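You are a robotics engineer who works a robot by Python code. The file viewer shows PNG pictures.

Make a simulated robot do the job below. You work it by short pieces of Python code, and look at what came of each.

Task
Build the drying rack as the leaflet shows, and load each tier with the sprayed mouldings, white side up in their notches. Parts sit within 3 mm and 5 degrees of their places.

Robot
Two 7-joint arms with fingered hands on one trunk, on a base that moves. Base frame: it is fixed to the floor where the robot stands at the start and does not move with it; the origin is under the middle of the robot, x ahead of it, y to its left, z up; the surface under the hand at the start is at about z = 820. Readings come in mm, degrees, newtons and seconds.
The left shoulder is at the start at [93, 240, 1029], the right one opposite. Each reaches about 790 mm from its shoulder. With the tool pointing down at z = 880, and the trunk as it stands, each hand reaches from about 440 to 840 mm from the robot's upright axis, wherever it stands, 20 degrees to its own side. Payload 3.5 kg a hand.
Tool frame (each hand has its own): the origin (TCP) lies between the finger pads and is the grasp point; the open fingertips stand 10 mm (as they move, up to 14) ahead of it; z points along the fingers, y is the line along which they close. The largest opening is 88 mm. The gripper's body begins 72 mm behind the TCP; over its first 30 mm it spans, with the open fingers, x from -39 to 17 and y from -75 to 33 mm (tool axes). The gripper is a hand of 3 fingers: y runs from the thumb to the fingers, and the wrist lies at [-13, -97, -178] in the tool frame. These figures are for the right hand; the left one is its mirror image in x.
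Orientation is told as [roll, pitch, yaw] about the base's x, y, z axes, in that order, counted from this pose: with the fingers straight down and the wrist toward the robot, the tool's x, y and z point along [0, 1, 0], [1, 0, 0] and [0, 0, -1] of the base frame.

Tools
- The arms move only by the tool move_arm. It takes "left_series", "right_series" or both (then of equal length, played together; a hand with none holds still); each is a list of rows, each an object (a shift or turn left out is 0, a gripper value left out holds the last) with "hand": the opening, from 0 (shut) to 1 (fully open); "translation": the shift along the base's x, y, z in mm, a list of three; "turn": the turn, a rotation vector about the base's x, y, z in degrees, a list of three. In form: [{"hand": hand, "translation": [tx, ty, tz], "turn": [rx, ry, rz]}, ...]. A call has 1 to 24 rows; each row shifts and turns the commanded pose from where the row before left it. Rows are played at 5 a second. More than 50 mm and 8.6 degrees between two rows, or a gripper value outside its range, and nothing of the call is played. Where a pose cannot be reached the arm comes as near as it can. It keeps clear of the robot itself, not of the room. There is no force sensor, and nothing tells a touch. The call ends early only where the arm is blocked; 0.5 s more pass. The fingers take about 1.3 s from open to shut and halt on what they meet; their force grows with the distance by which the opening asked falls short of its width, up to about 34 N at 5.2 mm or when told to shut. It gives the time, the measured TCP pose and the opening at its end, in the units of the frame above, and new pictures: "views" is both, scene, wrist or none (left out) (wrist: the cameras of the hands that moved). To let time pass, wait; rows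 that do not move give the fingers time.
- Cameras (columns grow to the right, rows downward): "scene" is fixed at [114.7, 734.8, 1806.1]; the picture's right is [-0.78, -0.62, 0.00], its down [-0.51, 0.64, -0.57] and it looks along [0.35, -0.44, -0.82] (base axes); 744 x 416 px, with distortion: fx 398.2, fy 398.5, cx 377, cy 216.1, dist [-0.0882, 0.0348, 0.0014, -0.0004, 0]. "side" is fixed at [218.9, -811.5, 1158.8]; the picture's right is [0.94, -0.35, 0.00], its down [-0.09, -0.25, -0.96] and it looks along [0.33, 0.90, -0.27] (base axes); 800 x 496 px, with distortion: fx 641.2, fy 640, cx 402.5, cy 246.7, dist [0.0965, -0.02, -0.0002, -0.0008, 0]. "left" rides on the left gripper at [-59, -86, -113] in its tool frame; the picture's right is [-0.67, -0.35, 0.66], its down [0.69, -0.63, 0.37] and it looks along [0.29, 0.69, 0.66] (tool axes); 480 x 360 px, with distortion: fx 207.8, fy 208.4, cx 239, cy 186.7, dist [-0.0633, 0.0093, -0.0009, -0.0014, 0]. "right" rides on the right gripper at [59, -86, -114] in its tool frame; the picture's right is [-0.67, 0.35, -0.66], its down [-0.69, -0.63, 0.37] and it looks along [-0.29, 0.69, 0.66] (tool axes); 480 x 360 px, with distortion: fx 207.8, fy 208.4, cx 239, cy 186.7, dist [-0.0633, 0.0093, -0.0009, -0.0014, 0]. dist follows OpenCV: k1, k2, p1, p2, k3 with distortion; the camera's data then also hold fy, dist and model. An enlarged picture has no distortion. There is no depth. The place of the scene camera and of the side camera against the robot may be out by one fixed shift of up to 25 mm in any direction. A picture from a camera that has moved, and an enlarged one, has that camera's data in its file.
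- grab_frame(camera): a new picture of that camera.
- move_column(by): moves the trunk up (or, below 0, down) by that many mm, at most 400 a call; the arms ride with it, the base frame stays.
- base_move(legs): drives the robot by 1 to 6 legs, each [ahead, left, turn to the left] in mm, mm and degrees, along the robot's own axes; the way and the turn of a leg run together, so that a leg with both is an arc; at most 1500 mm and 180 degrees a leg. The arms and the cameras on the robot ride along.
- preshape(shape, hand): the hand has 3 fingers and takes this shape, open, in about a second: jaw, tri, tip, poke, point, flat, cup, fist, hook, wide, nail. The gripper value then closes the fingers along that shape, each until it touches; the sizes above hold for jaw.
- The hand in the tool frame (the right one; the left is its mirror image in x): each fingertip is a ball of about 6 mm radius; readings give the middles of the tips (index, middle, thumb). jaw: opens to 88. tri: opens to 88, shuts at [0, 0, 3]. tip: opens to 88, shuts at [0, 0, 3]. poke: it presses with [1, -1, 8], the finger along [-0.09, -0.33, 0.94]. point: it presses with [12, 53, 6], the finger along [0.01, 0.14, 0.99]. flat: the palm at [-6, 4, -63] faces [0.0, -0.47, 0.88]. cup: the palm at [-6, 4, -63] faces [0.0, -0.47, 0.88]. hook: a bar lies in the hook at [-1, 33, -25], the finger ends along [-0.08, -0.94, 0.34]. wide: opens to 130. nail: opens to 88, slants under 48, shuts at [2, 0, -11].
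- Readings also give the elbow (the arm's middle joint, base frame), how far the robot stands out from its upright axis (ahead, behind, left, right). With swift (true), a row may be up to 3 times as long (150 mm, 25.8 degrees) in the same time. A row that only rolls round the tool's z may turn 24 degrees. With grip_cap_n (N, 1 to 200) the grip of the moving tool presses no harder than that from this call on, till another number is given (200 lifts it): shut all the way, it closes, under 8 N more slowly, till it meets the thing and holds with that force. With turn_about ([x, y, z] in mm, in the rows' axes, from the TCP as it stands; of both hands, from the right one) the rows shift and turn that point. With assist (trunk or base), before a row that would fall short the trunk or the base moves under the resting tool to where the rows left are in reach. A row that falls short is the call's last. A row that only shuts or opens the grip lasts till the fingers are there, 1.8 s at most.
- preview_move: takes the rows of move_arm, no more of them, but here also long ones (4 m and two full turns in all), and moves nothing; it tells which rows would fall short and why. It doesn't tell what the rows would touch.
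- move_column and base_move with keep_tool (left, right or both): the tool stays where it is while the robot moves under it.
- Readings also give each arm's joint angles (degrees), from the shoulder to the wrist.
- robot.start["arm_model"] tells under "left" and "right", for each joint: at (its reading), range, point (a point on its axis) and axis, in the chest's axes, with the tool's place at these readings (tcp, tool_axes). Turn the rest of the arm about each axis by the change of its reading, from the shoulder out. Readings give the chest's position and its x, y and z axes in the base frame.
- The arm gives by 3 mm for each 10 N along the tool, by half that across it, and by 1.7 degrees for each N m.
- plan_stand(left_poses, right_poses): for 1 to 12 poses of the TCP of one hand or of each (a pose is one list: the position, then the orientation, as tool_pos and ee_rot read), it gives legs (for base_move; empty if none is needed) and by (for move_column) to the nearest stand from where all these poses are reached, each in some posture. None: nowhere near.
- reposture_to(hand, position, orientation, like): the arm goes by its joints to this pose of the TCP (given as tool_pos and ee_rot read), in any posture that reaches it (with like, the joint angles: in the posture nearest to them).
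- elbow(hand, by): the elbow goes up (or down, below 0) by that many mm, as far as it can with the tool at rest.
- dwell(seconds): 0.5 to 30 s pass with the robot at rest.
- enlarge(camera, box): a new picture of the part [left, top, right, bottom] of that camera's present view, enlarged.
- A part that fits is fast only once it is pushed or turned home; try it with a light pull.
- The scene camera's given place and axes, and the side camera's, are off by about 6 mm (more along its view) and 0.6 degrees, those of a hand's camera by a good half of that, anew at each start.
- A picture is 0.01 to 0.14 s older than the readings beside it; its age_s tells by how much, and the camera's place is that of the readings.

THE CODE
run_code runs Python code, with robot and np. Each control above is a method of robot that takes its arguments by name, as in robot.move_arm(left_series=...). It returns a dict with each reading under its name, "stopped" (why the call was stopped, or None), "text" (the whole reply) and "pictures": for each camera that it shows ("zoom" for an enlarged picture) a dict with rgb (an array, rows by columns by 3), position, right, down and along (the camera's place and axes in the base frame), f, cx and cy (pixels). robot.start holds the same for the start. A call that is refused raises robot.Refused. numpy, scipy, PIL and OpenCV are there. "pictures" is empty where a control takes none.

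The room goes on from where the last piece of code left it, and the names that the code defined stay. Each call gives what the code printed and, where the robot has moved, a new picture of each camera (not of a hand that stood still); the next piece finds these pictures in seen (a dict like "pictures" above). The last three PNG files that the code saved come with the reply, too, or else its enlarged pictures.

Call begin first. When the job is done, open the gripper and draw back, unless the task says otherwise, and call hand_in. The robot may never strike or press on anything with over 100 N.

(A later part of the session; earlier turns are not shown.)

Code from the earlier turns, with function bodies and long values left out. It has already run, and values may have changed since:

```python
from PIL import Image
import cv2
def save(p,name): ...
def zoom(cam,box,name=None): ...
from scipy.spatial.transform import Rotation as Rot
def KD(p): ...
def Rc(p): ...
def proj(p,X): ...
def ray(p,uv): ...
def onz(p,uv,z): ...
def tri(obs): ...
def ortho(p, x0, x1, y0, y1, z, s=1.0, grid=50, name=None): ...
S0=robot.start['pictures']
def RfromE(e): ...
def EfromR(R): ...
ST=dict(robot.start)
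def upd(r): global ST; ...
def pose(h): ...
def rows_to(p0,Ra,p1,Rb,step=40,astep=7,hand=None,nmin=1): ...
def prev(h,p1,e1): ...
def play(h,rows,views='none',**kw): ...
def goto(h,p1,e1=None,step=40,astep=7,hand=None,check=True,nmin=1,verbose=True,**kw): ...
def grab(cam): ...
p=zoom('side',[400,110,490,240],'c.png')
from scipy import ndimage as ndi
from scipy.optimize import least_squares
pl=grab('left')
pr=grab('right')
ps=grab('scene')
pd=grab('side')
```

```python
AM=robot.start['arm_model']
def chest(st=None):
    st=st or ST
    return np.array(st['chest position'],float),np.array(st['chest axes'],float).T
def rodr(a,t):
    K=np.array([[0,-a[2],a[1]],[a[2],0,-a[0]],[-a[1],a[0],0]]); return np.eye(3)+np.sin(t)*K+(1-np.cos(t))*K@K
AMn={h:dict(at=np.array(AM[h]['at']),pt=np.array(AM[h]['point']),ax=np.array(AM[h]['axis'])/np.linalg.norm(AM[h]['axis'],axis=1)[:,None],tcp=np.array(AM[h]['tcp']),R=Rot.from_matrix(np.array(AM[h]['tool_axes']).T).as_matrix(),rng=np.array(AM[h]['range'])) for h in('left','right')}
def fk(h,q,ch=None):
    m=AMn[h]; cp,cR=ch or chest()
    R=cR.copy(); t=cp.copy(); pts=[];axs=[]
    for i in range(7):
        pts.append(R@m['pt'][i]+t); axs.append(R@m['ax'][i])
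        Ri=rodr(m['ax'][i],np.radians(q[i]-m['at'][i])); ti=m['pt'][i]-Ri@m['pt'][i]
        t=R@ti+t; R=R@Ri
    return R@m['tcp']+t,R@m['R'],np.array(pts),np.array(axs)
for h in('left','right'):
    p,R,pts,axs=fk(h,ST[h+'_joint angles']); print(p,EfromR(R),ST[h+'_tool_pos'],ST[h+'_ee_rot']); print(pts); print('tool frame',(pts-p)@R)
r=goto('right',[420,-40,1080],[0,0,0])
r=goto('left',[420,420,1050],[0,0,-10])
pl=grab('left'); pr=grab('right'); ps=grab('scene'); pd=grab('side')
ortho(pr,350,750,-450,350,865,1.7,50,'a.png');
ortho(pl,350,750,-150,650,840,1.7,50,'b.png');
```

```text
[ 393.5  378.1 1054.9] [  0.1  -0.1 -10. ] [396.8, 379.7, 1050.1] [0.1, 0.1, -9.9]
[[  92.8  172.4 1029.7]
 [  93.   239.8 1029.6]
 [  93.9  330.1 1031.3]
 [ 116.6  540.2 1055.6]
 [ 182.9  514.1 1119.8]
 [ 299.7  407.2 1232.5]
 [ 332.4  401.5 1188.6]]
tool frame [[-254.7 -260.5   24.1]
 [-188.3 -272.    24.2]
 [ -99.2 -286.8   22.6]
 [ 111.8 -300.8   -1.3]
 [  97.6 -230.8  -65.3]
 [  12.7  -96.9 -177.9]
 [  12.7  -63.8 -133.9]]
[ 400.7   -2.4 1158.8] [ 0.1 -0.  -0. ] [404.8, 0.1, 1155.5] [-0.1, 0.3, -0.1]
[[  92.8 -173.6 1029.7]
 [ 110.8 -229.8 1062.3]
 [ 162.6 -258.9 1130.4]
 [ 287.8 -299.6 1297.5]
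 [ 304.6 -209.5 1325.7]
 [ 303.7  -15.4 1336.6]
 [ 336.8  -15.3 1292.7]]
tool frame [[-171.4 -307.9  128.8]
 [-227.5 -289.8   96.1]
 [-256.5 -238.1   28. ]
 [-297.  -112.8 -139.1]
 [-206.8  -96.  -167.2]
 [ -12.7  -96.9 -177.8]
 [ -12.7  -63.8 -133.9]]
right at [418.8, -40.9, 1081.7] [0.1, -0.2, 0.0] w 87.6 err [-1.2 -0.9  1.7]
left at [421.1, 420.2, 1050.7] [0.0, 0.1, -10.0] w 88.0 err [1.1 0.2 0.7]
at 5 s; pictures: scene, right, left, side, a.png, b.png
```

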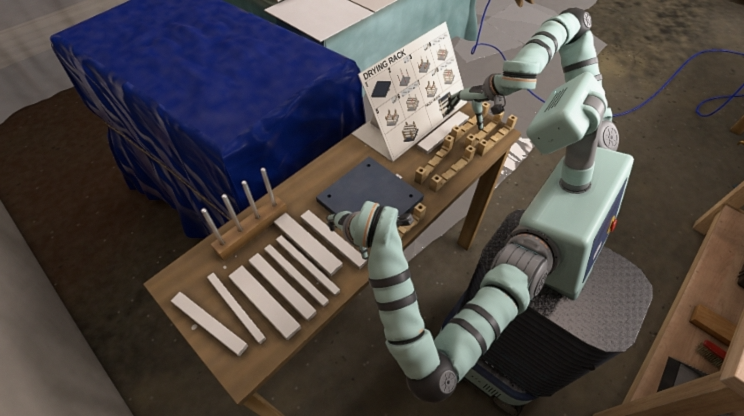

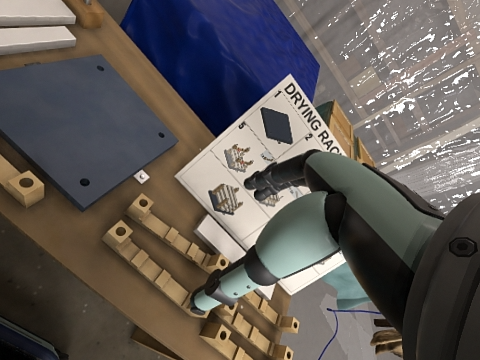

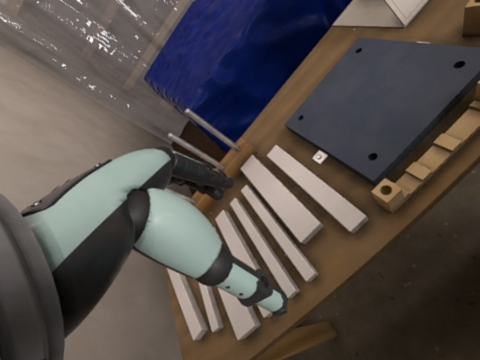

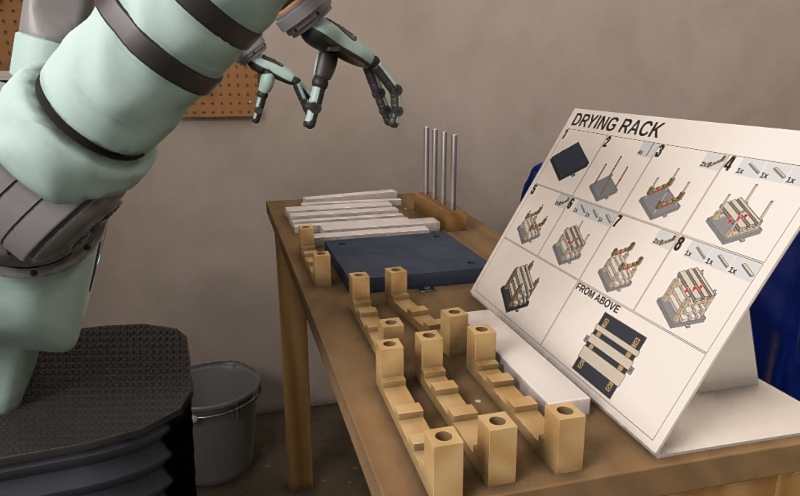

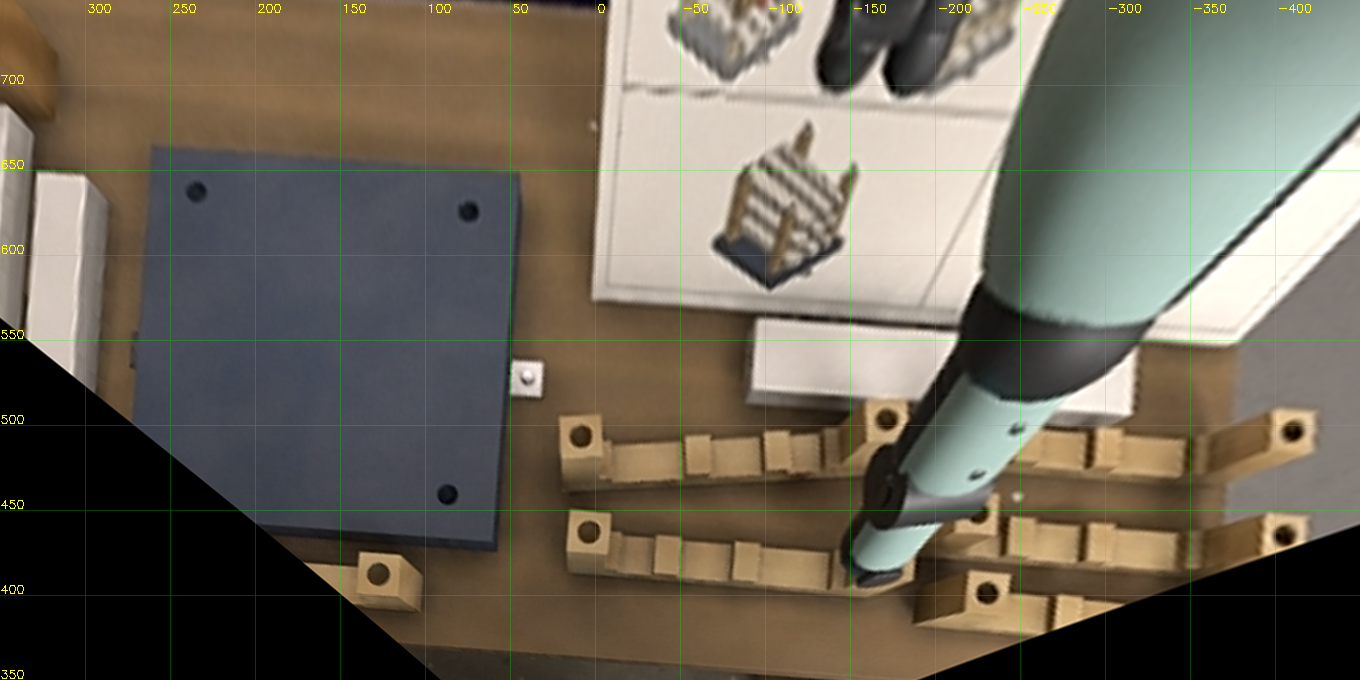

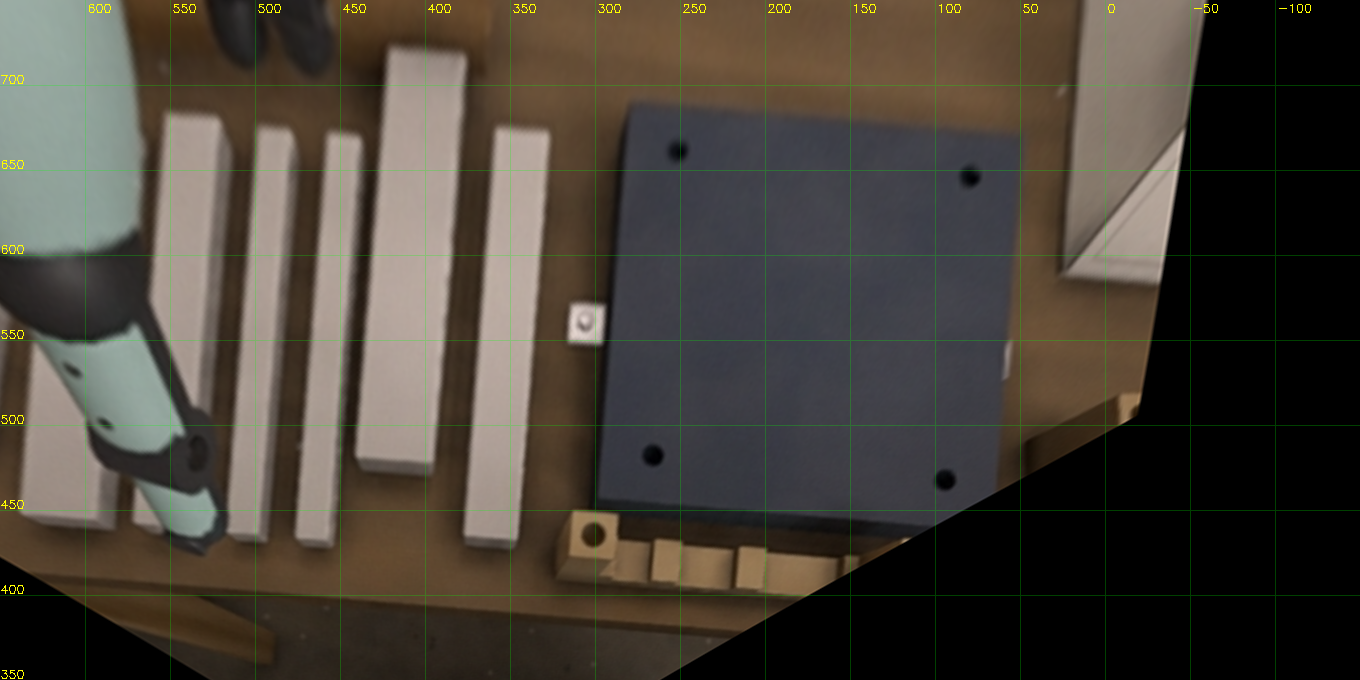

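```python
SZ={'left':(480,360),'right':(480,360),'scene':(744,416),'side':(800,496)}
CORR={c:np.zeros(6) for c in SZ}   # mount correction in camera axes: rotvec(rad), shift(mm)
def corr(p,cam,c=None):
    c=CORR[cam] if c is None else c
    q=dict(p); R=Rc(p); U,_,Vt=np.linalg.svd(R); R=U@Vt
    q['position']=np.array(p['position'])+c[3:]@R
    Rn=Rot.from_rotvec(c[:3]).as_matrix()@R
    q['right'],q['down'],q['along']=Rn; q['raw']=p if 'raw' not in p else p['raw']; q['cam']=cam
    return q
def G(cam): return corr(grab(cam),cam)
def Z(cam,box,name=None): return corr(zoom(cam,[int(round(b)) for b in box],name),cam)
def Zat(pf,X,mag=6,name=None):
    cam=pf['cam']; W,H=SZ[cam]; uv=proj(pf,X)[0]
    if not(3<uv[0]<W-3 and 3<uv[1]<H-3): return None
    w,h=W/mag,H/mag
    l=np.clip(uv[0]-w/2,0,W-w); t=np.clip(uv[1]-h/2,0,H-h)
    return Z(cam,[l,t,l+w,t+h],name)
def patch(p,X,half,s):
    n=int(2*half*s); g=(np.arange(n)-(n-1)/2)/s
    A,B=np.meshgrid(g,g)  # A cols -> -y ; B rows -> -x
    P=np.c_[X[0]-B.ravel(),X[1]-A.ravel(),np.full(A.size,X[2])]
    uv=proj(p,P).reshape(n,n,2).astype(np.float32)
    return cv2.remap(p['rgb'],uv[...,0],uv[...,1],cv2.INTER_CUBIC,borderMode=cv2.BORDER_REPLICATE),n
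def find_hole(pz,X,rad,search=10,s=6):
    half=search+rad+5
    im,n=patch(pz,X,half,s)
    g=np.log(cv2.GaussianBlur(im.astype(np.float32).mean(2),(0,0),1.0)+8)
    gy,gx=np.gradient(g)
    # radial gradient template
    m=int((rad+2)*s); yy,xx=np.mgrid[-m:m+1,-m:m+1]; rr=np.hypot(xx,yy)+1e-6
    w=np.exp(-((rr-rad*s)/(0.6*s))**2); w/=w.sum()
    mag=np.hypot(gx,gy)+0.01
    sc=cv2.filter2D((gx/mag).astype(np.float32),-1,(w*xx/rr).astype(np.float32))+cv2.filter2D((gy/mag).astype(np.float32),-1,(w*yy/rr).astype(np.float32))
    Y,Xx=np.mgrid[:n,:n]; sc[np.hypot(Y-(n-1)/2,Xx-(n-1)/2)>search*s]=-1
    r0,c0=np.unravel_index(sc.argmax(),sc.shape); c=np.array([c0,r0],float); R=rad*s; score=sc.max()
    gl=cv2.GaussianBlur(im.astype(np.float32).mean(2),(0,0),1.0)
    for it in range(2):
        th=np.linspace(0,2*np.pi,72,endpoint=False); rs=R+np.arange(-1.5*s,1.5*s+.01,0.25)
        v=ndi.map_coordinates(gl,[c[1]+np.outer(np.sin(th),rs),c[0]+np.outer(np.cos(th),rs)],order=3,mode='nearest')
        d=np.gradient(v,axis=1); k=d.argmax(1); re=rs[k]
        E=np.c_[c[0]+re*np.cos(th),c[1]+re*np.sin(th)]
        f=least_squares(lambda a:np.hypot(E[:,0]-a[0],E[:,1]-a[1])-a[2],[c[0],c[1],R],loss='cauchy',f_scale=0.15*s)
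        c=f.x[:2];R=f.x[2]
    res=np.median(np.abs(f.fun))/s
    Xc=np.array([X[0]-(c[1]-(n-1)/2)/s,X[1]-(c[0]-(n-1)/2)/s,X[2]])
    vis=im.copy(); cv2.circle(vis,(int(c[0]*16),int(c[1]*16)),int(R*16),(0,255,0),1,cv2.LINE_AA,4)
    return dict(X=Xc,uv=proj(pz,Xc)[0],r=R/s,res=res,score=float(score),vis=vis)
def sheet(ims,name,cols=8,size=150,labels=None):
    if not ims: return
    rows=(len(ims)+cols-1)//cols; out=np.zeros((rows*size,min(cols,len(ims))*size,3),np.uint8)
    for i,im in enumerate(ims):
        t=cv2.resize(im,(size,size),interpolation=cv2.INTER_AREA)
        if labels: cv2.putText(t,labels[i],(2,12),0,0.4,(255,255,0),1)
        out[i//cols*size:(i//cols+1)*size,i%cols*size:(i%cols+1)*size]=t
    Image.fromarray(out).save(name)
PT={'BFL':[661,252,843],'BFR':[646,78,843],'BNL':[482,266,843],'BNR':[468,93,843],
 'r1a':[421,303,865],'r1b':[412,127,865],'r2a':[437,4,865],'r2b':[420,-174,865],'r3a':[494,9,865],'r3b':[503,-171,865],
 'r4a':[401,-230,865],'r4b':[386,-410,865],'r5a':[448,-226,865],'r5b':[435,-405,865],'r6a':[510,-231,865],'r6b':[496,-410,865]}
PT={k:np.array(v,float) for k,v in PT.items()}
RAD={k:(6.5 if k[0]=='B' else 7.3) for k in PT}
OBS=[];VIEW=0
def observe(cam,keys=None,search=10,name=None,store=True,minscore=0.45):
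    global VIEW
    VIEW+=1
    pf=G(cam); ims=[];lab=[];out={}
    for k in keys or PT:
        pz=Zat(pf,PT[k])
        if pz is None: continue
        f=find_hole(pz,PT[k],RAD[k],search)
        ok=f['score']>minscore and f['res']<0.25
        ims.append(f['vis']);lab.append('%s %s %.2f %.2f %.1f'%(k,'ok' if ok else 'NO',f['score'],f['res'],f['r']))
        if ok:
            out[k]=f
            meta={a:b for a,b in pz['raw'].items() if a!='rgb'}
            if store: OBS.append(dict(cam=cam,k=k,meta=meta,uv=f['uv'],r=f['r'],view=VIEW,z=PT[k][2]))
    if name: sheet(ims,name,labels=lab,size=170)
    return out,ims,lab
A=[];B=[]
for cam,se in(('left',16),('right',16),('scene',28),('side',28)):
    o,ims,lab=observe(cam,search=se,store=False); A+=ims;B+=[cam[:2]+l for l in lab]
    print(cam,{k:np.round(f['X']-PT[k],1)[:2].tolist() for k,f in o.items()})
sheet(A,'a.png',labels=B,size=180)
```

```text
left {'BFL': [-4.2, 1.1], 'BFR': [-4.0, 5.3], 'BNL': [-1.9, 1.4], 'BNR': [-2.2, 4.4]}
right {'BFL': [-3.1, -3.4], 'BFR': [-0.8, -0.4], 'BNR': [-0.3, -2.0], 'r5a': [0.8, 0.2]}
scene {'BFL': [28.0, -3.0], 'BFR': [28.0, 0.2], 'BNR': [27.2, 0.2], 'r2a': [26.8, -1.4], 'r2b': [27.5, 0.9], 'r3a': [26.1, -2.5], 'r3b': [25.1, 1.1], 'r4a': [25.2, 3.6], 'r4b': [22.3, 9.6], 'r5a': [25.2, 4.8], 'r5b': [-26.6, 4.4], 'r6a': [24.2, 4.2], 'r6b': [23.0, 8.7]}
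side {'BNR': [19.2, 16.8]}
at 5 s; pictures: a.png
```

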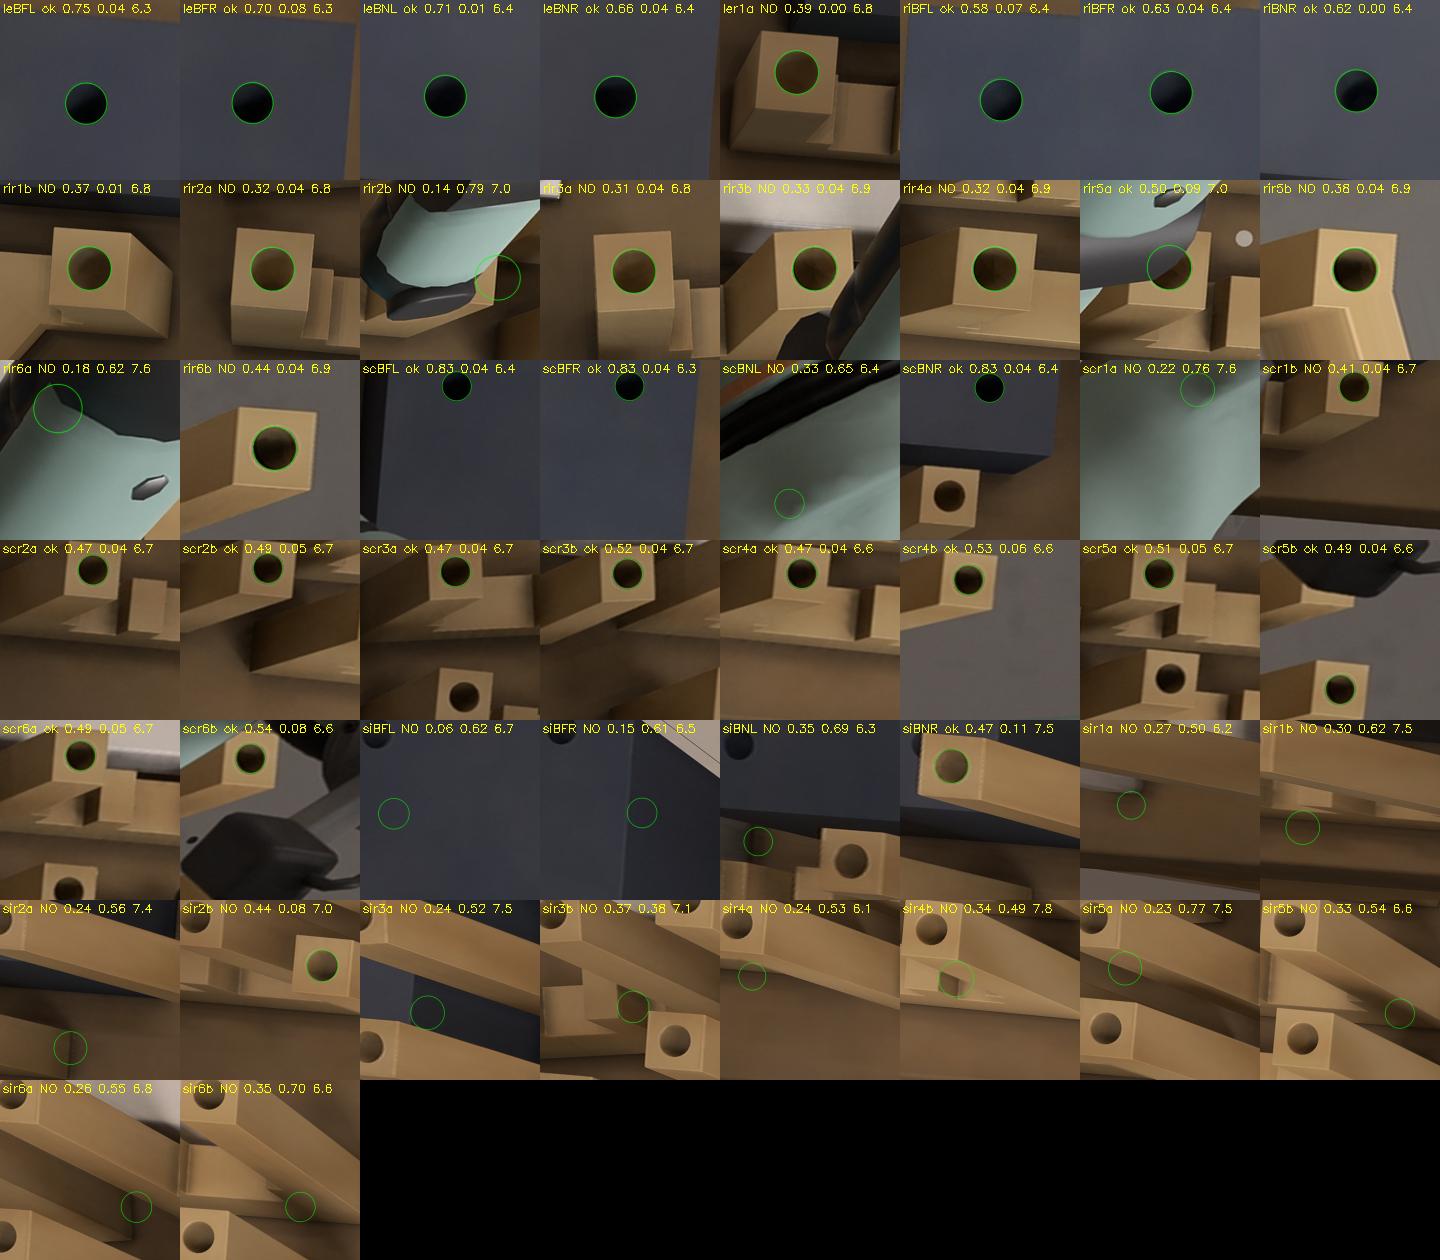

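```python
RAD={k:(6.4 if k[0]=='B' else 6.85) for k in PT}
for cam in('scene','side'):
    CORR[cam][3:]=Rc(S0[cam])@np.array([-25,-2,-2.])
def obs(cam,search=8,**kw):
    o,ims,lab=observe(cam,search=search,minscore=0.4,**kw)
    print(cam,VIEW,{k:np.round(f['X']-PT[k],1)[:2].tolist() for k,f in o.items()})
    return ims,lab
def trygo(h,p,e,**kw):
    try: goto(h,p,e,**kw); return True
    except RuntimeError as ex: print(str(ex)[:260]); return False
obs('left');obs('right')
for p,e in (([470,330,1000],[0,0,-20]),([540,330,980],[0,0,-40]),([520,300,960],[0,15,-10]),([480,220,1000],[0,15,10]),([540,380,1020],[10,10,-50]),([430,450,1050],[0,0,0])):
    if trygo('left',p,e): obs('left')
obs('scene',search=14); ims,lab=obs('side',search=22); sheet(ims,'a.png',labels=lab,size=170)
```

```text
left 5 {'BFL': [-4.2, 1.1], 'BFR': [-4.0, 5.3], 'BNL': [-1.9, 1.4], 'BNR': [-2.2, 4.4], 'r1a': [5.5, 4.1]}
right 6 {'BFL': [-3.1, -3.4], 'BFR': [-0.8, -0.4], 'BNR': [-0.3, -2.0], 'r1b': [0.4, 0.1], 'r2a': [0.2, -0.8], 'r3a': [-0.5, -1.3], 'r3b': [0.3, -1.5], 'r4a': [0.2, -1.6], 'r5a': [0.8, 0.2], 'r5b': [-0.0, -1.6], 'r6b': [0.5, -1.5]}
left at [471.1, 328.2, 1000.9] [0.6, 0.0, -19.7] w 88.1 err [ 1.1 -1.8  0.9]
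left 7 {'BFL': [-0.7, 2.0], 'BFR': [-0.6, 5.0], 'BNL': [0.5, 2.5], 'BNR': [0.2, 4.4], 'r1b': [0.9, 2.3], 'r3a': [-0.7, 0.3]}
left at [539.4, 330.3, 978.4] [-0.7, -0.1, -40.1] w 88.1 err [-0.6  0.3 -1.6]
left 8 {'BFL': [1.1, 1.6], 'BFR': [1.0, 4.3], 'BNL': [1.4, 2.4], 'BNR': [1.2, 4.6], 'r1b': [0.6, 1.5], 'r3a': [-0.7, -0.8]}
left at [520.0, 299.8, 959.9] [0.4, 14.9, -10.2] w 88.1 err [ 0.  -0.2 -0.1]
left 9 {'BFL': [0.2, 2.0], 'BFR': [0.1, 4.0], 'BNL': [0.4, 2.7], 'BNR': [0.0, 3.5]}
left at [480.4, 220.9, 999.6] [-0.2, 14.8, 10.2] w 88.1 err [ 0.4  0.9 -0.4]
left 10 {'BFL': [0.1, 3.7], 'BFR': [0.2, 4.8], 'BNL': [-0.1, 4.7], 'BNR': [-0.4, 4.2], 'r1b': [-1.5, 5.2], 'r3a': [-2.2, 1.7]}
left at [540.3, 379.5, 1020.1] [9.8, 10.1, -50.2] w 88.1 err [ 0.3 -0.5  0.1]
left 11 {'BFL': [1.5, 1.2], 'BFR': [1.9, 4.2], 'BNL': [2.2, 1.6], 'BNR': [2.5, 4.0], 'r1a': [7.5, 4.3]}
left at [429.0, 448.8, 1050.0] [0.1, -0.1, 0.4] w 88.1 err [-1.  -1.2  0. ]
left 12 {'BFL': [-3.9, 0.7], 'BFR': [-3.9, 4.7], 'BNL': [-1.9, 0.8], 'r1a': [5.1, 3.3]}
scene 13 {'BFL': [1.9, -4.0], 'BFR': [1.9, -0.3], 'BNR': [1.4, -0.4], 'r1b': [2.4, -2.5], 'r2a': [1.2, -2.0], 'r2b': [1.8, 0.7], 'r3a': [0.2, -2.8], 'r3b': [-0.8, 1.0], 'r4a': [-0.4, 3.8], 'r4b': [-3.3, 9.8], 'r5a': [-0.5, 4.7], 'r6a': [-1.8, 4.4], 'r6b': [-2.9, 9.2]}
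side 14 {'BNL': [1.7, 22.1], 'BNR': [-7.5, 9.0], 'r4b': [0.8, 21.2], 'r5b': [4.3, 22.0]}
at 14 s; pictures: scene, left, side, a.png
```

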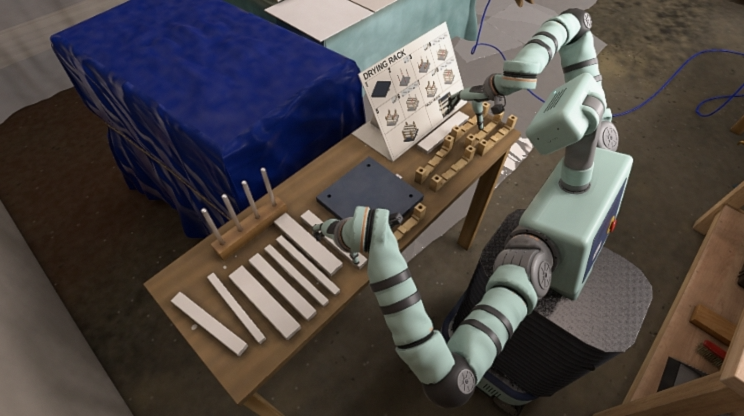

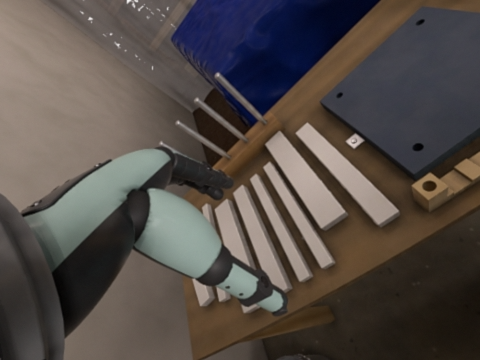

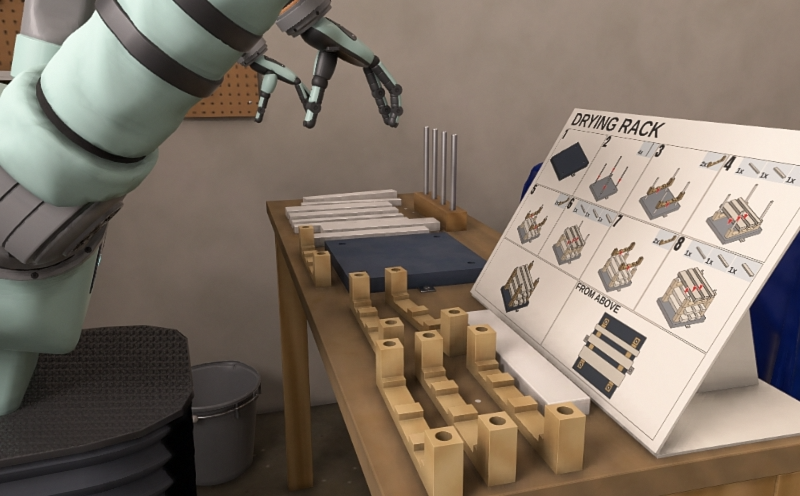

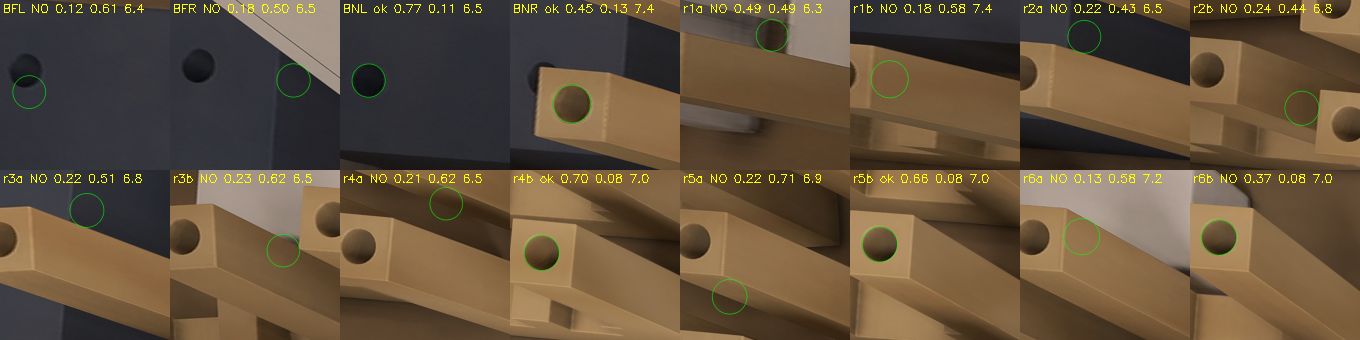

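```python
OBS=[o for o in OBS if o['cam']!='side']
def dwell(s=0.5): return upd(robot.dwell(seconds=s))
for p,e in (([440,60,1030],[0,0,20]),([500,80,1000],[0,0,45]),([500,20,1020],[0,15,30]),([450,-100,1030],[0,15,0]),([430,-200,1020],[0,15,-10]),([420,-330,1020],[0,15,-10]),([440,-250,1020],[-10,10,25]),([440,-120,1050],[0,0,20])):
    if trygo('right',p,e):
        a=grab('right')['position']; dwell(0.5); print('   ',ST['right_tool_pos'],ST['right_ee_rot'],grab('right')['position']-a)
        obs('right')
```

```text
right at [440.5, 60.1, 1029.3] [-0.2, 0.4, 20.0] w 87.6 err [ 0.5  0.1 -0.7]
    [441.1, 60.8, 1028.8] [-0.1, 0.2, 20.1] [-1.   1.5 -0.9]
right 15 {'BFL': [-1.1, -3.3], 'BFR': [1.6, -0.6], 'BNL': [0.2, -4.1], 'BNR': [1.5, -2.2], 'r1a': [7.1, 2.7], 'r1b': [2.2, -0.7], 'r2a': [2.2, -2.4], 'r3a': [1.7, -2.8], 'r3b': [2.6, -4.1]}
right at [499.8, 79.3, 1000.3] [0.2, -0.2, 45.0] w 87.6 err [-0.2 -0.7  0.3]
    [500.1, 79.3, 1000.1] [0.3, -0.3, 44.9] [ 0.3  0.1 -0.2]
right 16 {'BFL': [1.6, -0.9], 'BFR': [3.6, 1.3], 'BNL': [2.5, -1.6], 'BNR': [3.4, -0.2], 'r1b': [3.3, 1.8], 'r2a': [3.2, -0.3], 'r3a': [2.8, -0.7]}
right at [499.0, 19.1, 1019.9] [0.0, 15.2, 30.0] w 87.6 err [-1.  -0.9 -0.1]
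    [499.0, 19.2, 1019.9] [-0.1, 15.1, 30.0] [-0.3  0.2 -0.2]
right 17 {'BFL': [0.8, -3.2], 'BFR': [2.9, -0.6], 'BNL': [2.2, -4.0], 'BNR': [3.2, -2.2], 'r1a': [7.8, 3.5], 'r1b': [2.8, -0.2], 'r2a': [2.6, -1.9], 'r3a': [2.0, -2.2], 'r3b': [2.7, -2.7]}
right at [449.5, -100.3, 1027.6] [0.0, 14.9, 0.1] w 87.6 err [-0.5 -0.3 -2.4]
    [449.5, -100.1, 1027.7] [-0.1, 15.0, 0.1] [0.1 0.4 0.1]
right 18 {'BFR': [-0.1, 1.2], 'BNR': [0.6, -0.6], 'r2a': [0.4, 1.4], 'r2b': [2.2, -0.7], 'r3a': [-0.3, 1.1], 'r3b': [0.6, 0.5], 'r4a': [0.3, 0.1], 'r5b': [0.1, -0.4], 'r6b': [0.9, -0.3]}
right at [432.6, -199.1, 1021.9] [0.0, 15.2, -9.9] w 87.6 err [2.6 0.9 1.9]
    [432.3, -199.3, 1022.1] [-0.1, 15.2, -9.9] [-0.2 -0.1  0.1]
right 19 {'BFR': [-2.0, 4.4], 'r2a': [-1.5, 5.8], 'r2b': [0.6, 3.4], 'r3a': [-2.0, 5.5], 'r3b': [-0.7, 4.8], 'r4a': [-1.3, 4.1], 'r4b': [-3.0, 2.7], 'r5a': [-0.7, 6.0], 'r6a': [-1.0, 6.4]}
right at [417.5, -330.0, 1021.2] [0.0, 15.2, -9.9] w 87.6 err [-2.5  0.   1.2]
    [418.1, -330.9, 1019.0] [0.0, 15.2, -9.9] [-1.5 -0.6 -0.6]
right 20 {'r2b': [1.3, 7.0], 'r3b': [-0.3, 8.2], 'r4a': [-0.6, 8.0], 'r4b': [-2.6, 7.4], 'r5b': [-0.9, 8.0], 'r6b': [-0.2, 8.3]}
right at [439.8, -248.2, 1021.2] [-10.0, 9.5, 24.7] w 87.6 err [-0.2  1.8  1.2]
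    [440.0, -248.5, 1020.9] [-10.0, 9.4, 24.6] [ 1.5 -1.2  0. ]
right 21 {'BFR': [2.9, 6.5], 'r2a': [2.9, 8.3], 'r2b': [4.8, 5.7], 'r3a': [2.6, 8.2], 'r3b': [3.6, 7.1], 'r4a': [3.0, 6.3], 'r5a': [3.6, 8.3], 'r5b': [3.0, 6.1]}
right at [441.4, -120.9, 1050.4] [0.0, 0.2, 20.4] w 87.6 err [ 1.4 -0.9  0.4]
    [441.4, -120.5, 1050.3] [-0.1, 0.3, 20.4] [ 0.   0.4 -0.2]
right 22 {'BFL': [-0.3, 0.1], 'BFR': [1.4, 2.6], 'BNL': [0.8, -1.0], 'BNR': [1.5, 0.8], 'r1b': [2.2, 4.7], 'r2a': [1.8, 3.4], 'r2b': [3.1, 1.8], 'r3a': [1.1, 3.0], 'r3b': [1.6, 2.8], 'r4a': [1.3, 2.9], 'r5a': [1.6, 4.4]}
at 29 s; pictures: scene, right, side, 336_zoom.png, 337_zoom.png, 338_zoom.png
```

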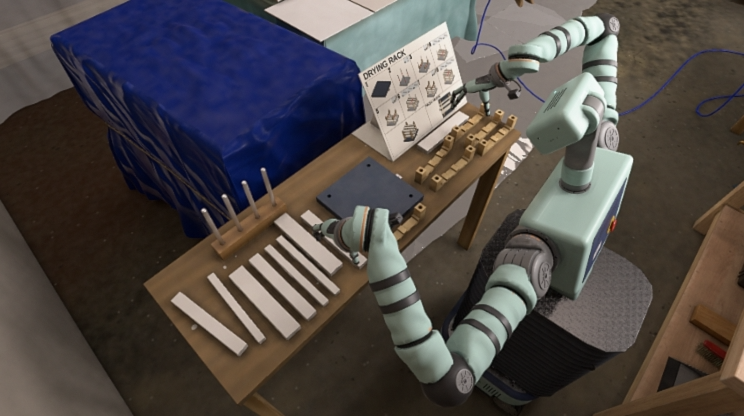

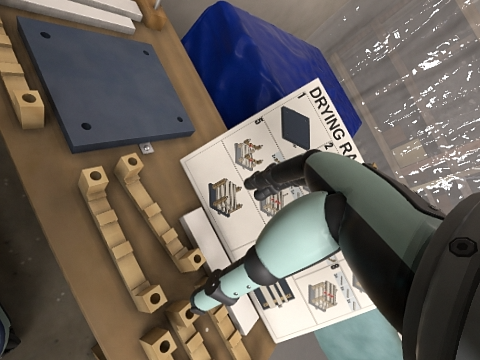

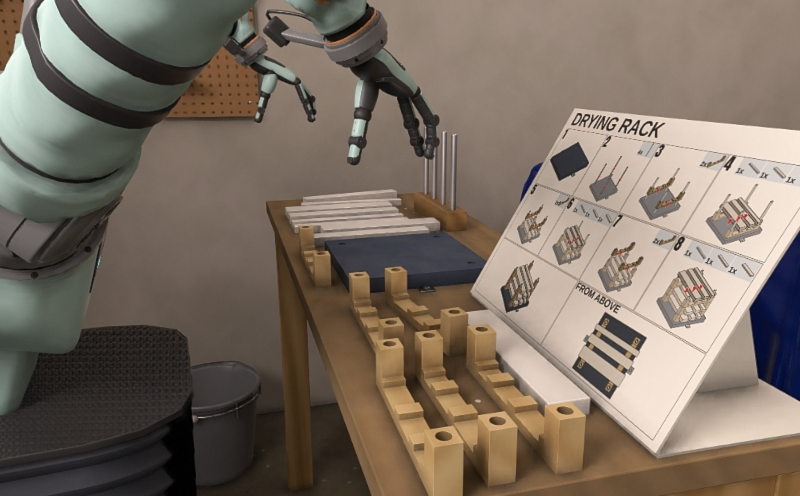

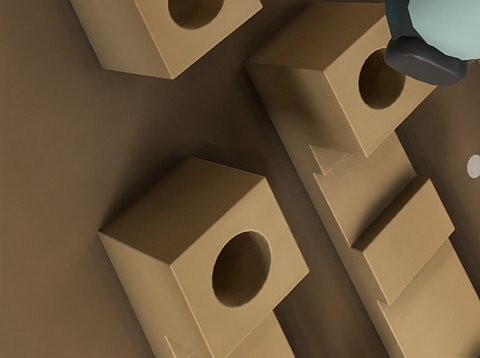

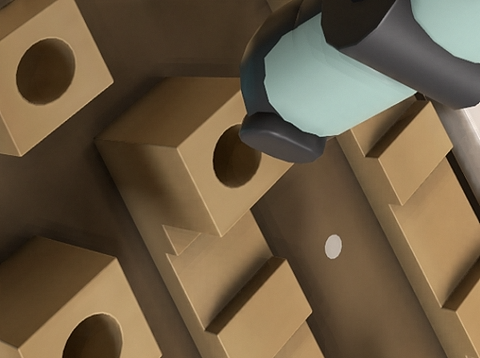

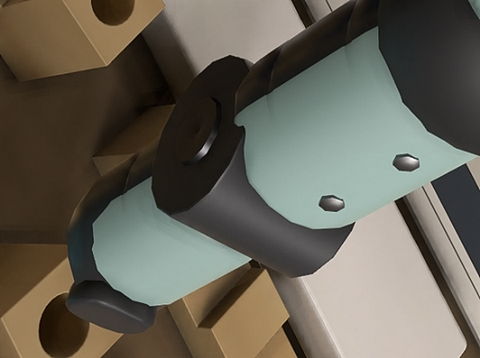

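```python
def BA(obsl=None,verbose=True,fixcams=(),sp=0.9,sr=0.15):
    obsl=obsl or OBS
    keys=sorted({o['k'] for o in obsl}); cams=sorted({o['cam'] for o in obsl}); views=sorted({o['view'] for o in obsl if o['cam'] in('left','right')})
    ki={k:i for i,k in enumerate(keys)}; ci={c:i for i,c in enumerate(cams)}; vi={v:i for i,v in enumerate(views)}
    nk,nc,nv=len(keys),len(cams),len(views)
    pos=np.array([o['meta']['position'] for o in obsl]); Rs=Rot.from_matrix(np.array([Rc(o['meta']) for o in obsl])).as_matrix()
    xn=np.array([[(o['uv'][0]-o['meta']['cx'])/o['meta']['f'],(o['uv'][1]-o['meta']['cy'])/o['meta']['f']] for o in obsl])
    I=np.array([ki[o['k']] for o in obsl]);J=np.array([ci[o['cam']] for o in obsl]);V=np.array([vi.get(o['view'],nv) for o in obsl])
    sig=np.array([0.0004 if o['cam'] in('left','right') else 0.0002 for o in obsl])
    X0=np.array([PT[k] for k in keys]);C0=np.array([CORR[c] for c in cams])
    cs=np.array([[0.008]*3+[4]*3 if c in('left','right') else [0.015]*3+[25]*3 for c in cams])
    def unpack(x): return x[:3*nk].reshape(-1,3),x[3*nk:3*nk+6*nc].reshape(-1,6),x[3*nk+6*nc:].reshape(-1,6)
    def rep(x):
        X,C,W=unpack(x); W=np.r_[W,np.zeros((1,6))]; c=C[J]+W[V]
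        Y=np.einsum('nij,nj->ni',Rs,X[I]-pos)-c[:,3:]; Y=Rot.from_rotvec(c[:,:3]).apply(Y)
        return Y[:,:2]/Y[:,2:]-xn,Y[:,2]
    def fun(x):
        X,C,W=unpack(x); e,_=rep(x); e=e/sig[:,None]; n=np.linalg.norm(e,axis=1,keepdims=True)+1e-9; e=e*np.sqrt(4*np.log1p(n**2/4))/n
        return np.r_[e.ravel(),(C/cs).ravel(),(W/np.array([np.radians(sr)]*3+[sp]*3)).ravel(),((X-X0)/30).ravel()]
    x0=np.r_[X0.ravel(),C0.ravel(),np.zeros(6*nv)]
    xs=np.r_[np.ones(3*nk),np.tile([.002]*3+[1]*3,nc+nv)]
    f=least_squares(fun,x0,x_scale=xs,max_nfev=60)
    X,C,W=unpack(f.x); e,d=rep(f.x); em=np.linalg.norm(e,axis=1)*d
    for k in keys: PT[k]=X[ki[k]].copy()
    for c in cams: CORR[c]=C[ci[c]].copy()
    if verbose:
        cov=np.linalg.inv(f.jac.T@f.jac); sd=np.sqrt(np.diag(cov)); sX,sC,_=unpack(sd)
        for k in keys: print(k,np.round(PT[k],2).tolist(),sX[ki[k]],(I==ki[k]).sum())
        for c in cams: print(c,np.round(np.degrees(CORR[c][:3]),2).tolist(),CORR[c][3:],'sd',np.round(np.degrees(sC[ci[c]][:3]),2).tolist(),sC[ci[c]][3:],'med res mm',np.round(np.median(em[J==ci[c]]),3))
        print('view noise',np.round(np.degrees(W[:,:3].std(0)),2).tolist(),np.round(W[:,3:].std(0),2).tolist())
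        print('outliers',[(o['cam'],o['view'],o['k'],round(m,1)) for o,m in zip(obsl,em) if m>0.6])
    return W,views
W,vs=BA()
for a,b in(('BFL','BFR'),('BNL','BNR'),('BFL','BNL'),('BFR','BNR'),('r1a','r1b'),('r2a','r2b'),('r3a','r3b'),('r4a','r4b'),('r5a','r5b'),('r6a','r6b')): print(a,b,round(np.linalg.norm(PT[a]-PT[b]),2))
Image.new('RGB',(8,8)).save('a.png')
```

```text
BFL [658.16, 251.13, 843.41] [1.  1.  1.7] 13
BFR [644.91, 81.88, 843.44] [1.  1.  1.7] 16
BNL [482.97, 264.86, 843.25] [0.9 0.9 1.6] 11
BNR [469.71, 95.55, 843.28] [0.8 0.8 1.6] 13
r1a [428.23, 305.27, 869.08] [0.9 0.9 1.6] 5
r1b [414.17, 130.06, 869.16] [0.8 0.8 1.6] 9
r2a [438.01, 8.71, 869.3] [0.8 0.8 1.6] 9
r2b [422.71, -166.38, 869.32] [0.9 1.  1.7] 6
r3a [492.88, 13.11, 869.3] [0.8 0.9 1.6] 12
r3b [501.86, -162.46, 869.28] [1.  1.  1.7] 9
r4a [402.3, -219.9, 869.26] [1.  1.  1.7] 7
r4b [385.42, -395.1, 869.08] [1.2 1.4 1.9] 3
r5a [448.45, -214.36, 869.25] [1.  1.  1.7] 5
r5b [434.64, -389.75, 869.16] [1.2 1.4 1.8] 4
r6a [508.1, -218.98, 869.43] [1.1 1.1 1.8] 2
r6b [494.39, -394.3, 869.31] [1.3 1.4 1.8] 4
left [-0.14, -0.13, 0.39] [ 2.9 -1.5  4.6] sd [0.11, 0.12, 0.11] [1.1 0.9 1.4] med res mm 0.027
right [0.06, 0.13, -0.16] [-3.  -3.1  3.4] sd [0.11, 0.11, 0.11] [1.2 0.9 1.3] med res mm 0.029
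scene [-0.3, -0.75, 0.53] [ 5.  20.9  9.3] sd [0.12, 0.13, 0.11] [2.5 2.5 2.8] med res mm 0.07
view noise [0.05, 0.04, 0.05] [0.47, 0.54, 0.58]
outliers []
BFL BFR 169.77
BNL BNR 169.82
BFL BNL 175.73
BFR BNR 175.73
r1a r1b 175.77
r2a r2b 175.76
r3a r3b 175.79
r4a r4b 176.01
r5a r5b 175.93
r6a r6b 175.85
at 29 s; pictures: a.png
```

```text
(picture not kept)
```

```python
CORR['side']=np.r_[0,0,0,Rc(S0['side'])@np.array([-22,0,-14.])]
o,ims,lab=observe('side',search=20,store=False,minscore=0.4); sheet(ims,'a.png',labels=lab,size=170)
print({k:np.round(f['X']-PT[k],1)[:2].tolist() for k,f in o.items()})
```

```text
{'BFL': [-7.2, -16.8], 'BFR': [-6.7, -15.9], 'BNL': [-7.5, -17.8], 'r1a': [-7.6, -17.9], 'r1b': [-7.3, -17.0], 'r2a': [-7.0, -16.4], 'r2b': [-6.6, -15.8], 'r3a': [-6.9, -16.0], 'r3b': [-6.3, -15.2], 'r4a': [-6.6, -15.6], 'r4b': [-6.2, -15.1], 'r5a': [-6.5, -15.3], 'r5b': [-6.0, -15.1], 'r6a': [-6.2, -15.5], 'r6b': [-5.7, -15.2]}
at 29 s; pictures: a.png
```

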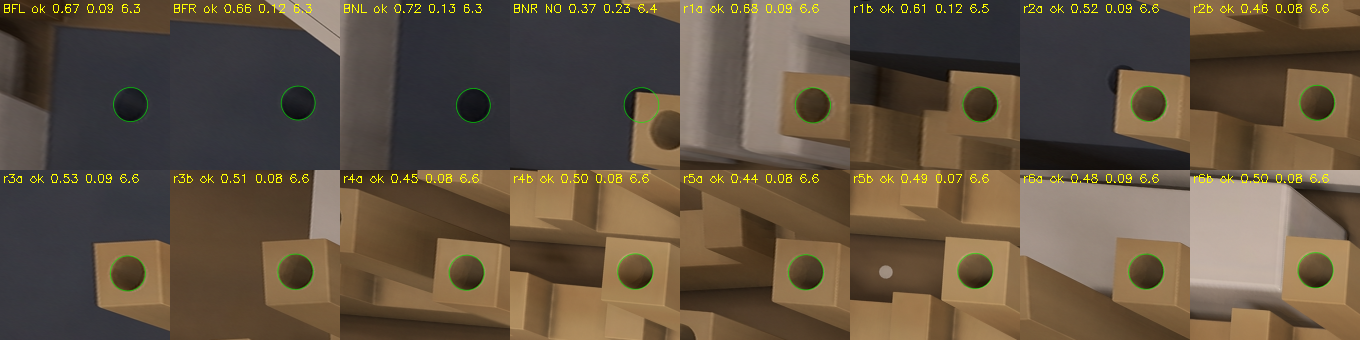

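```python
observe('side',search=20,minscore=0.4)
W,vs=BA(sp=0.7,sr=0.07,verbose=False)
OBS=[o for o in OBS if o['cam'] not in('side','scene')]
obs('side',search=4);obs('scene',search=4)
W,vs=BA(sp=0.7,sr=0.07)
def mosaic(cam,x0,x1,y0,y1,z,s=2.0,grid=50,name=None,mag=5):
    pf=G(cam); W,H=SZ[cam]
    xs=x1-np.arange(int((x1-x0)*s))/s; ys=y1-np.arange(int((y1-y0)*s))/s
    Y,X=np.meshgrid(ys,xs); P=np.c_[X.ravel(),Y.ravel(),np.full(X.size,z)]
    uv=proj(pf,P); out=np.zeros((X.size,3),np.uint8)
    w,h=W/mag,H/mag; tw,th=w*0.7,h*0.7
    ok=(uv[:,0]>0)&(uv[:,0]<W)&(uv[:,1]>0)&(uv[:,1]<H)
    u0,v0=uv[ok].min(0)
    ti=((uv[:,0]-u0)//tw).astype(int); tj=((uv[:,1]-v0)//th).astype(int); code=np.where(ok,ti*1000+tj,-1)
    for c in np.unique(code):
        if c<0: continue
        i,j=divmod(c,1000); l=np.clip(u0+(i+.5)*tw-w/2,0,W-w); t=np.clip(v0+(j+.5)*th-h/2,0,H-h)
        pz=Z(cam,[l,t,l+w,t+h]); m=code==c; u=proj(pz,P[m])
        for ch in range(3): out[m,ch]=ndi.map_coordinates(pz['rgb'][...,ch],[u[:,1],u[:,0]],order=1,mode='nearest')
    im=out.reshape(X.shape+(3,)); raw=im.copy()
    if grid:
        ov=im.copy()
        for x in np.arange(np.ceil(x0/grid)*grid,x1,grid):
            r=int(round((x1-x)*s)); cv2.line(ov,(0,r),(im.shape[1],r),(0,255,0),1)
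            for a in(im,ov): cv2.putText(a,str(int(x)),(0,r-2),0,0.4,(255,255,0),1)
        for y in np.arange(np.ceil(y0/grid)*grid,y1,grid):
            c=int(round((y1-y)*s)); cv2.line(ov,(c,0),(c,im.shape[0]),(0,255,0),1)
            for a in(im,ov): cv2.putText(a,str(int(y)),(c+2,12),0,0.4,(255,255,0),1)
        im=cv2.addWeighted(im,0.8,ov,0.2,0)
    if name: Image.fromarray(im).save(name)
    return raw
M1=mosaic('scene',400,850,280,820,839,2.4,50,'a.png')
M2=mosaic('right',380,600,-200,60,839,4.5,50,'b.png')
```

```text
side 25 {'BFL': [0.0, -0.0], 'BFR': [0.0, -0.0], 'BNL': [-0.1, -0.2], 'r1a': [0.0, 0.0], 'r1b': [0.1, 0.1], 'r2a': [-0.0, -0.1], 'r2b': [0.0, -0.0], 'r3a': [0.0, 0.0], 'r3b': [0.1, 0.1], 'r4a': [-0.0, -0.1], 'r4b': [-0.0, -0.0], 'r5a': [-0.1, -0.1], 'r5b': [0.0, -0.0], 'r6a': [0.1, 0.0], 'r6b': [0.0, 0.0]}
scene 26 {'BFL': [0.0, -0.1], 'BFR': [-0.0, -0.1], 'BNR': [-0.0, -0.1], 'r1b': [-0.0, -0.0], 'r2a': [0.0, 0.1], 'r2b': [-0.1, 0.1], 'r3a': [0.0, -0.2], 'r3b': [-0.1, -0.0], 'r4a': [-0.1, 0.0], 'r4b': [0.1, -0.2], 'r5a': [0.1, -0.2], 'r5b': [0.1, -0.1], 'r6a': [-0.0, -0.0]}
BFL [657.87, 251.26, 843.37] [0.8 0.7 1.4] 14
BFR [644.68, 82.07, 843.36] [0.7 0.7 1.4] 17
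BNL [482.75, 264.94, 843.3] [0.6 0.6 1.3] 12
BNR [469.56, 95.69, 843.27] [0.6 0.6 1.3] 13
r1a [428.03, 305.31, 869.19] [0.6 0.6 1.3] 6
r1b [414.04, 130.18, 869.16] [0.6 0.6 1.3] 10
r2a [437.91, 8.87, 869.25] [0.6 0.6 1.3] 10
r2b [422.68, -166.2, 869.22] [0.7 0.7 1.4] 7
r3a [492.75, 13.27, 869.27] [0.6 0.6 1.3] 13
r3b [501.78, -162.24, 869.21] [0.7 0.7 1.4] 10
r4a [402.28, -219.7, 869.2] [0.7 0.8 1.4] 8
r4b [385.47, -394.72, 869.2] [0.9 1.  1.4] 4
r5a [448.39, -214.13, 869.22] [0.7 0.8 1.4] 6
r5b [434.66, -389.38, 869.19] [0.9 1.  1.4] 6
r6a [508.1, -218.77, 869.25] [0.7 0.8 1.4] 3
r6b [494.39, -393.98, 869.24] [0.9 1.  1.4] 4
left [-0.12, -0.14, 0.4] [ 3.  -1.4  4.6] sd [0.07, 0.07, 0.08] [0.9 0.7 1.2] med res mm 0.033
right [0.06, 0.17, -0.16] [-3.1 -3.2  3.5] sd [0.08, 0.07, 0.07] [1.  0.7 1.1] med res mm 0.036
scene [-0.26, -0.76, 0.56] [ 4.8 20.2  9.4] sd [0.1, 0.1, 0.08] [2.1 2.2 2.3] med res mm 0.078
side [-0.09, 0.03, -0.14] [-19.3  12.4  14.9] sd [0.07, 0.08, 0.08] [1.4 1.6 1.7] med res mm 0.028
view noise [0.04, 0.03, 0.05] [0.45, 0.54, 0.58]
outliers []
at 29 s; pictures: a.png, b.png
```

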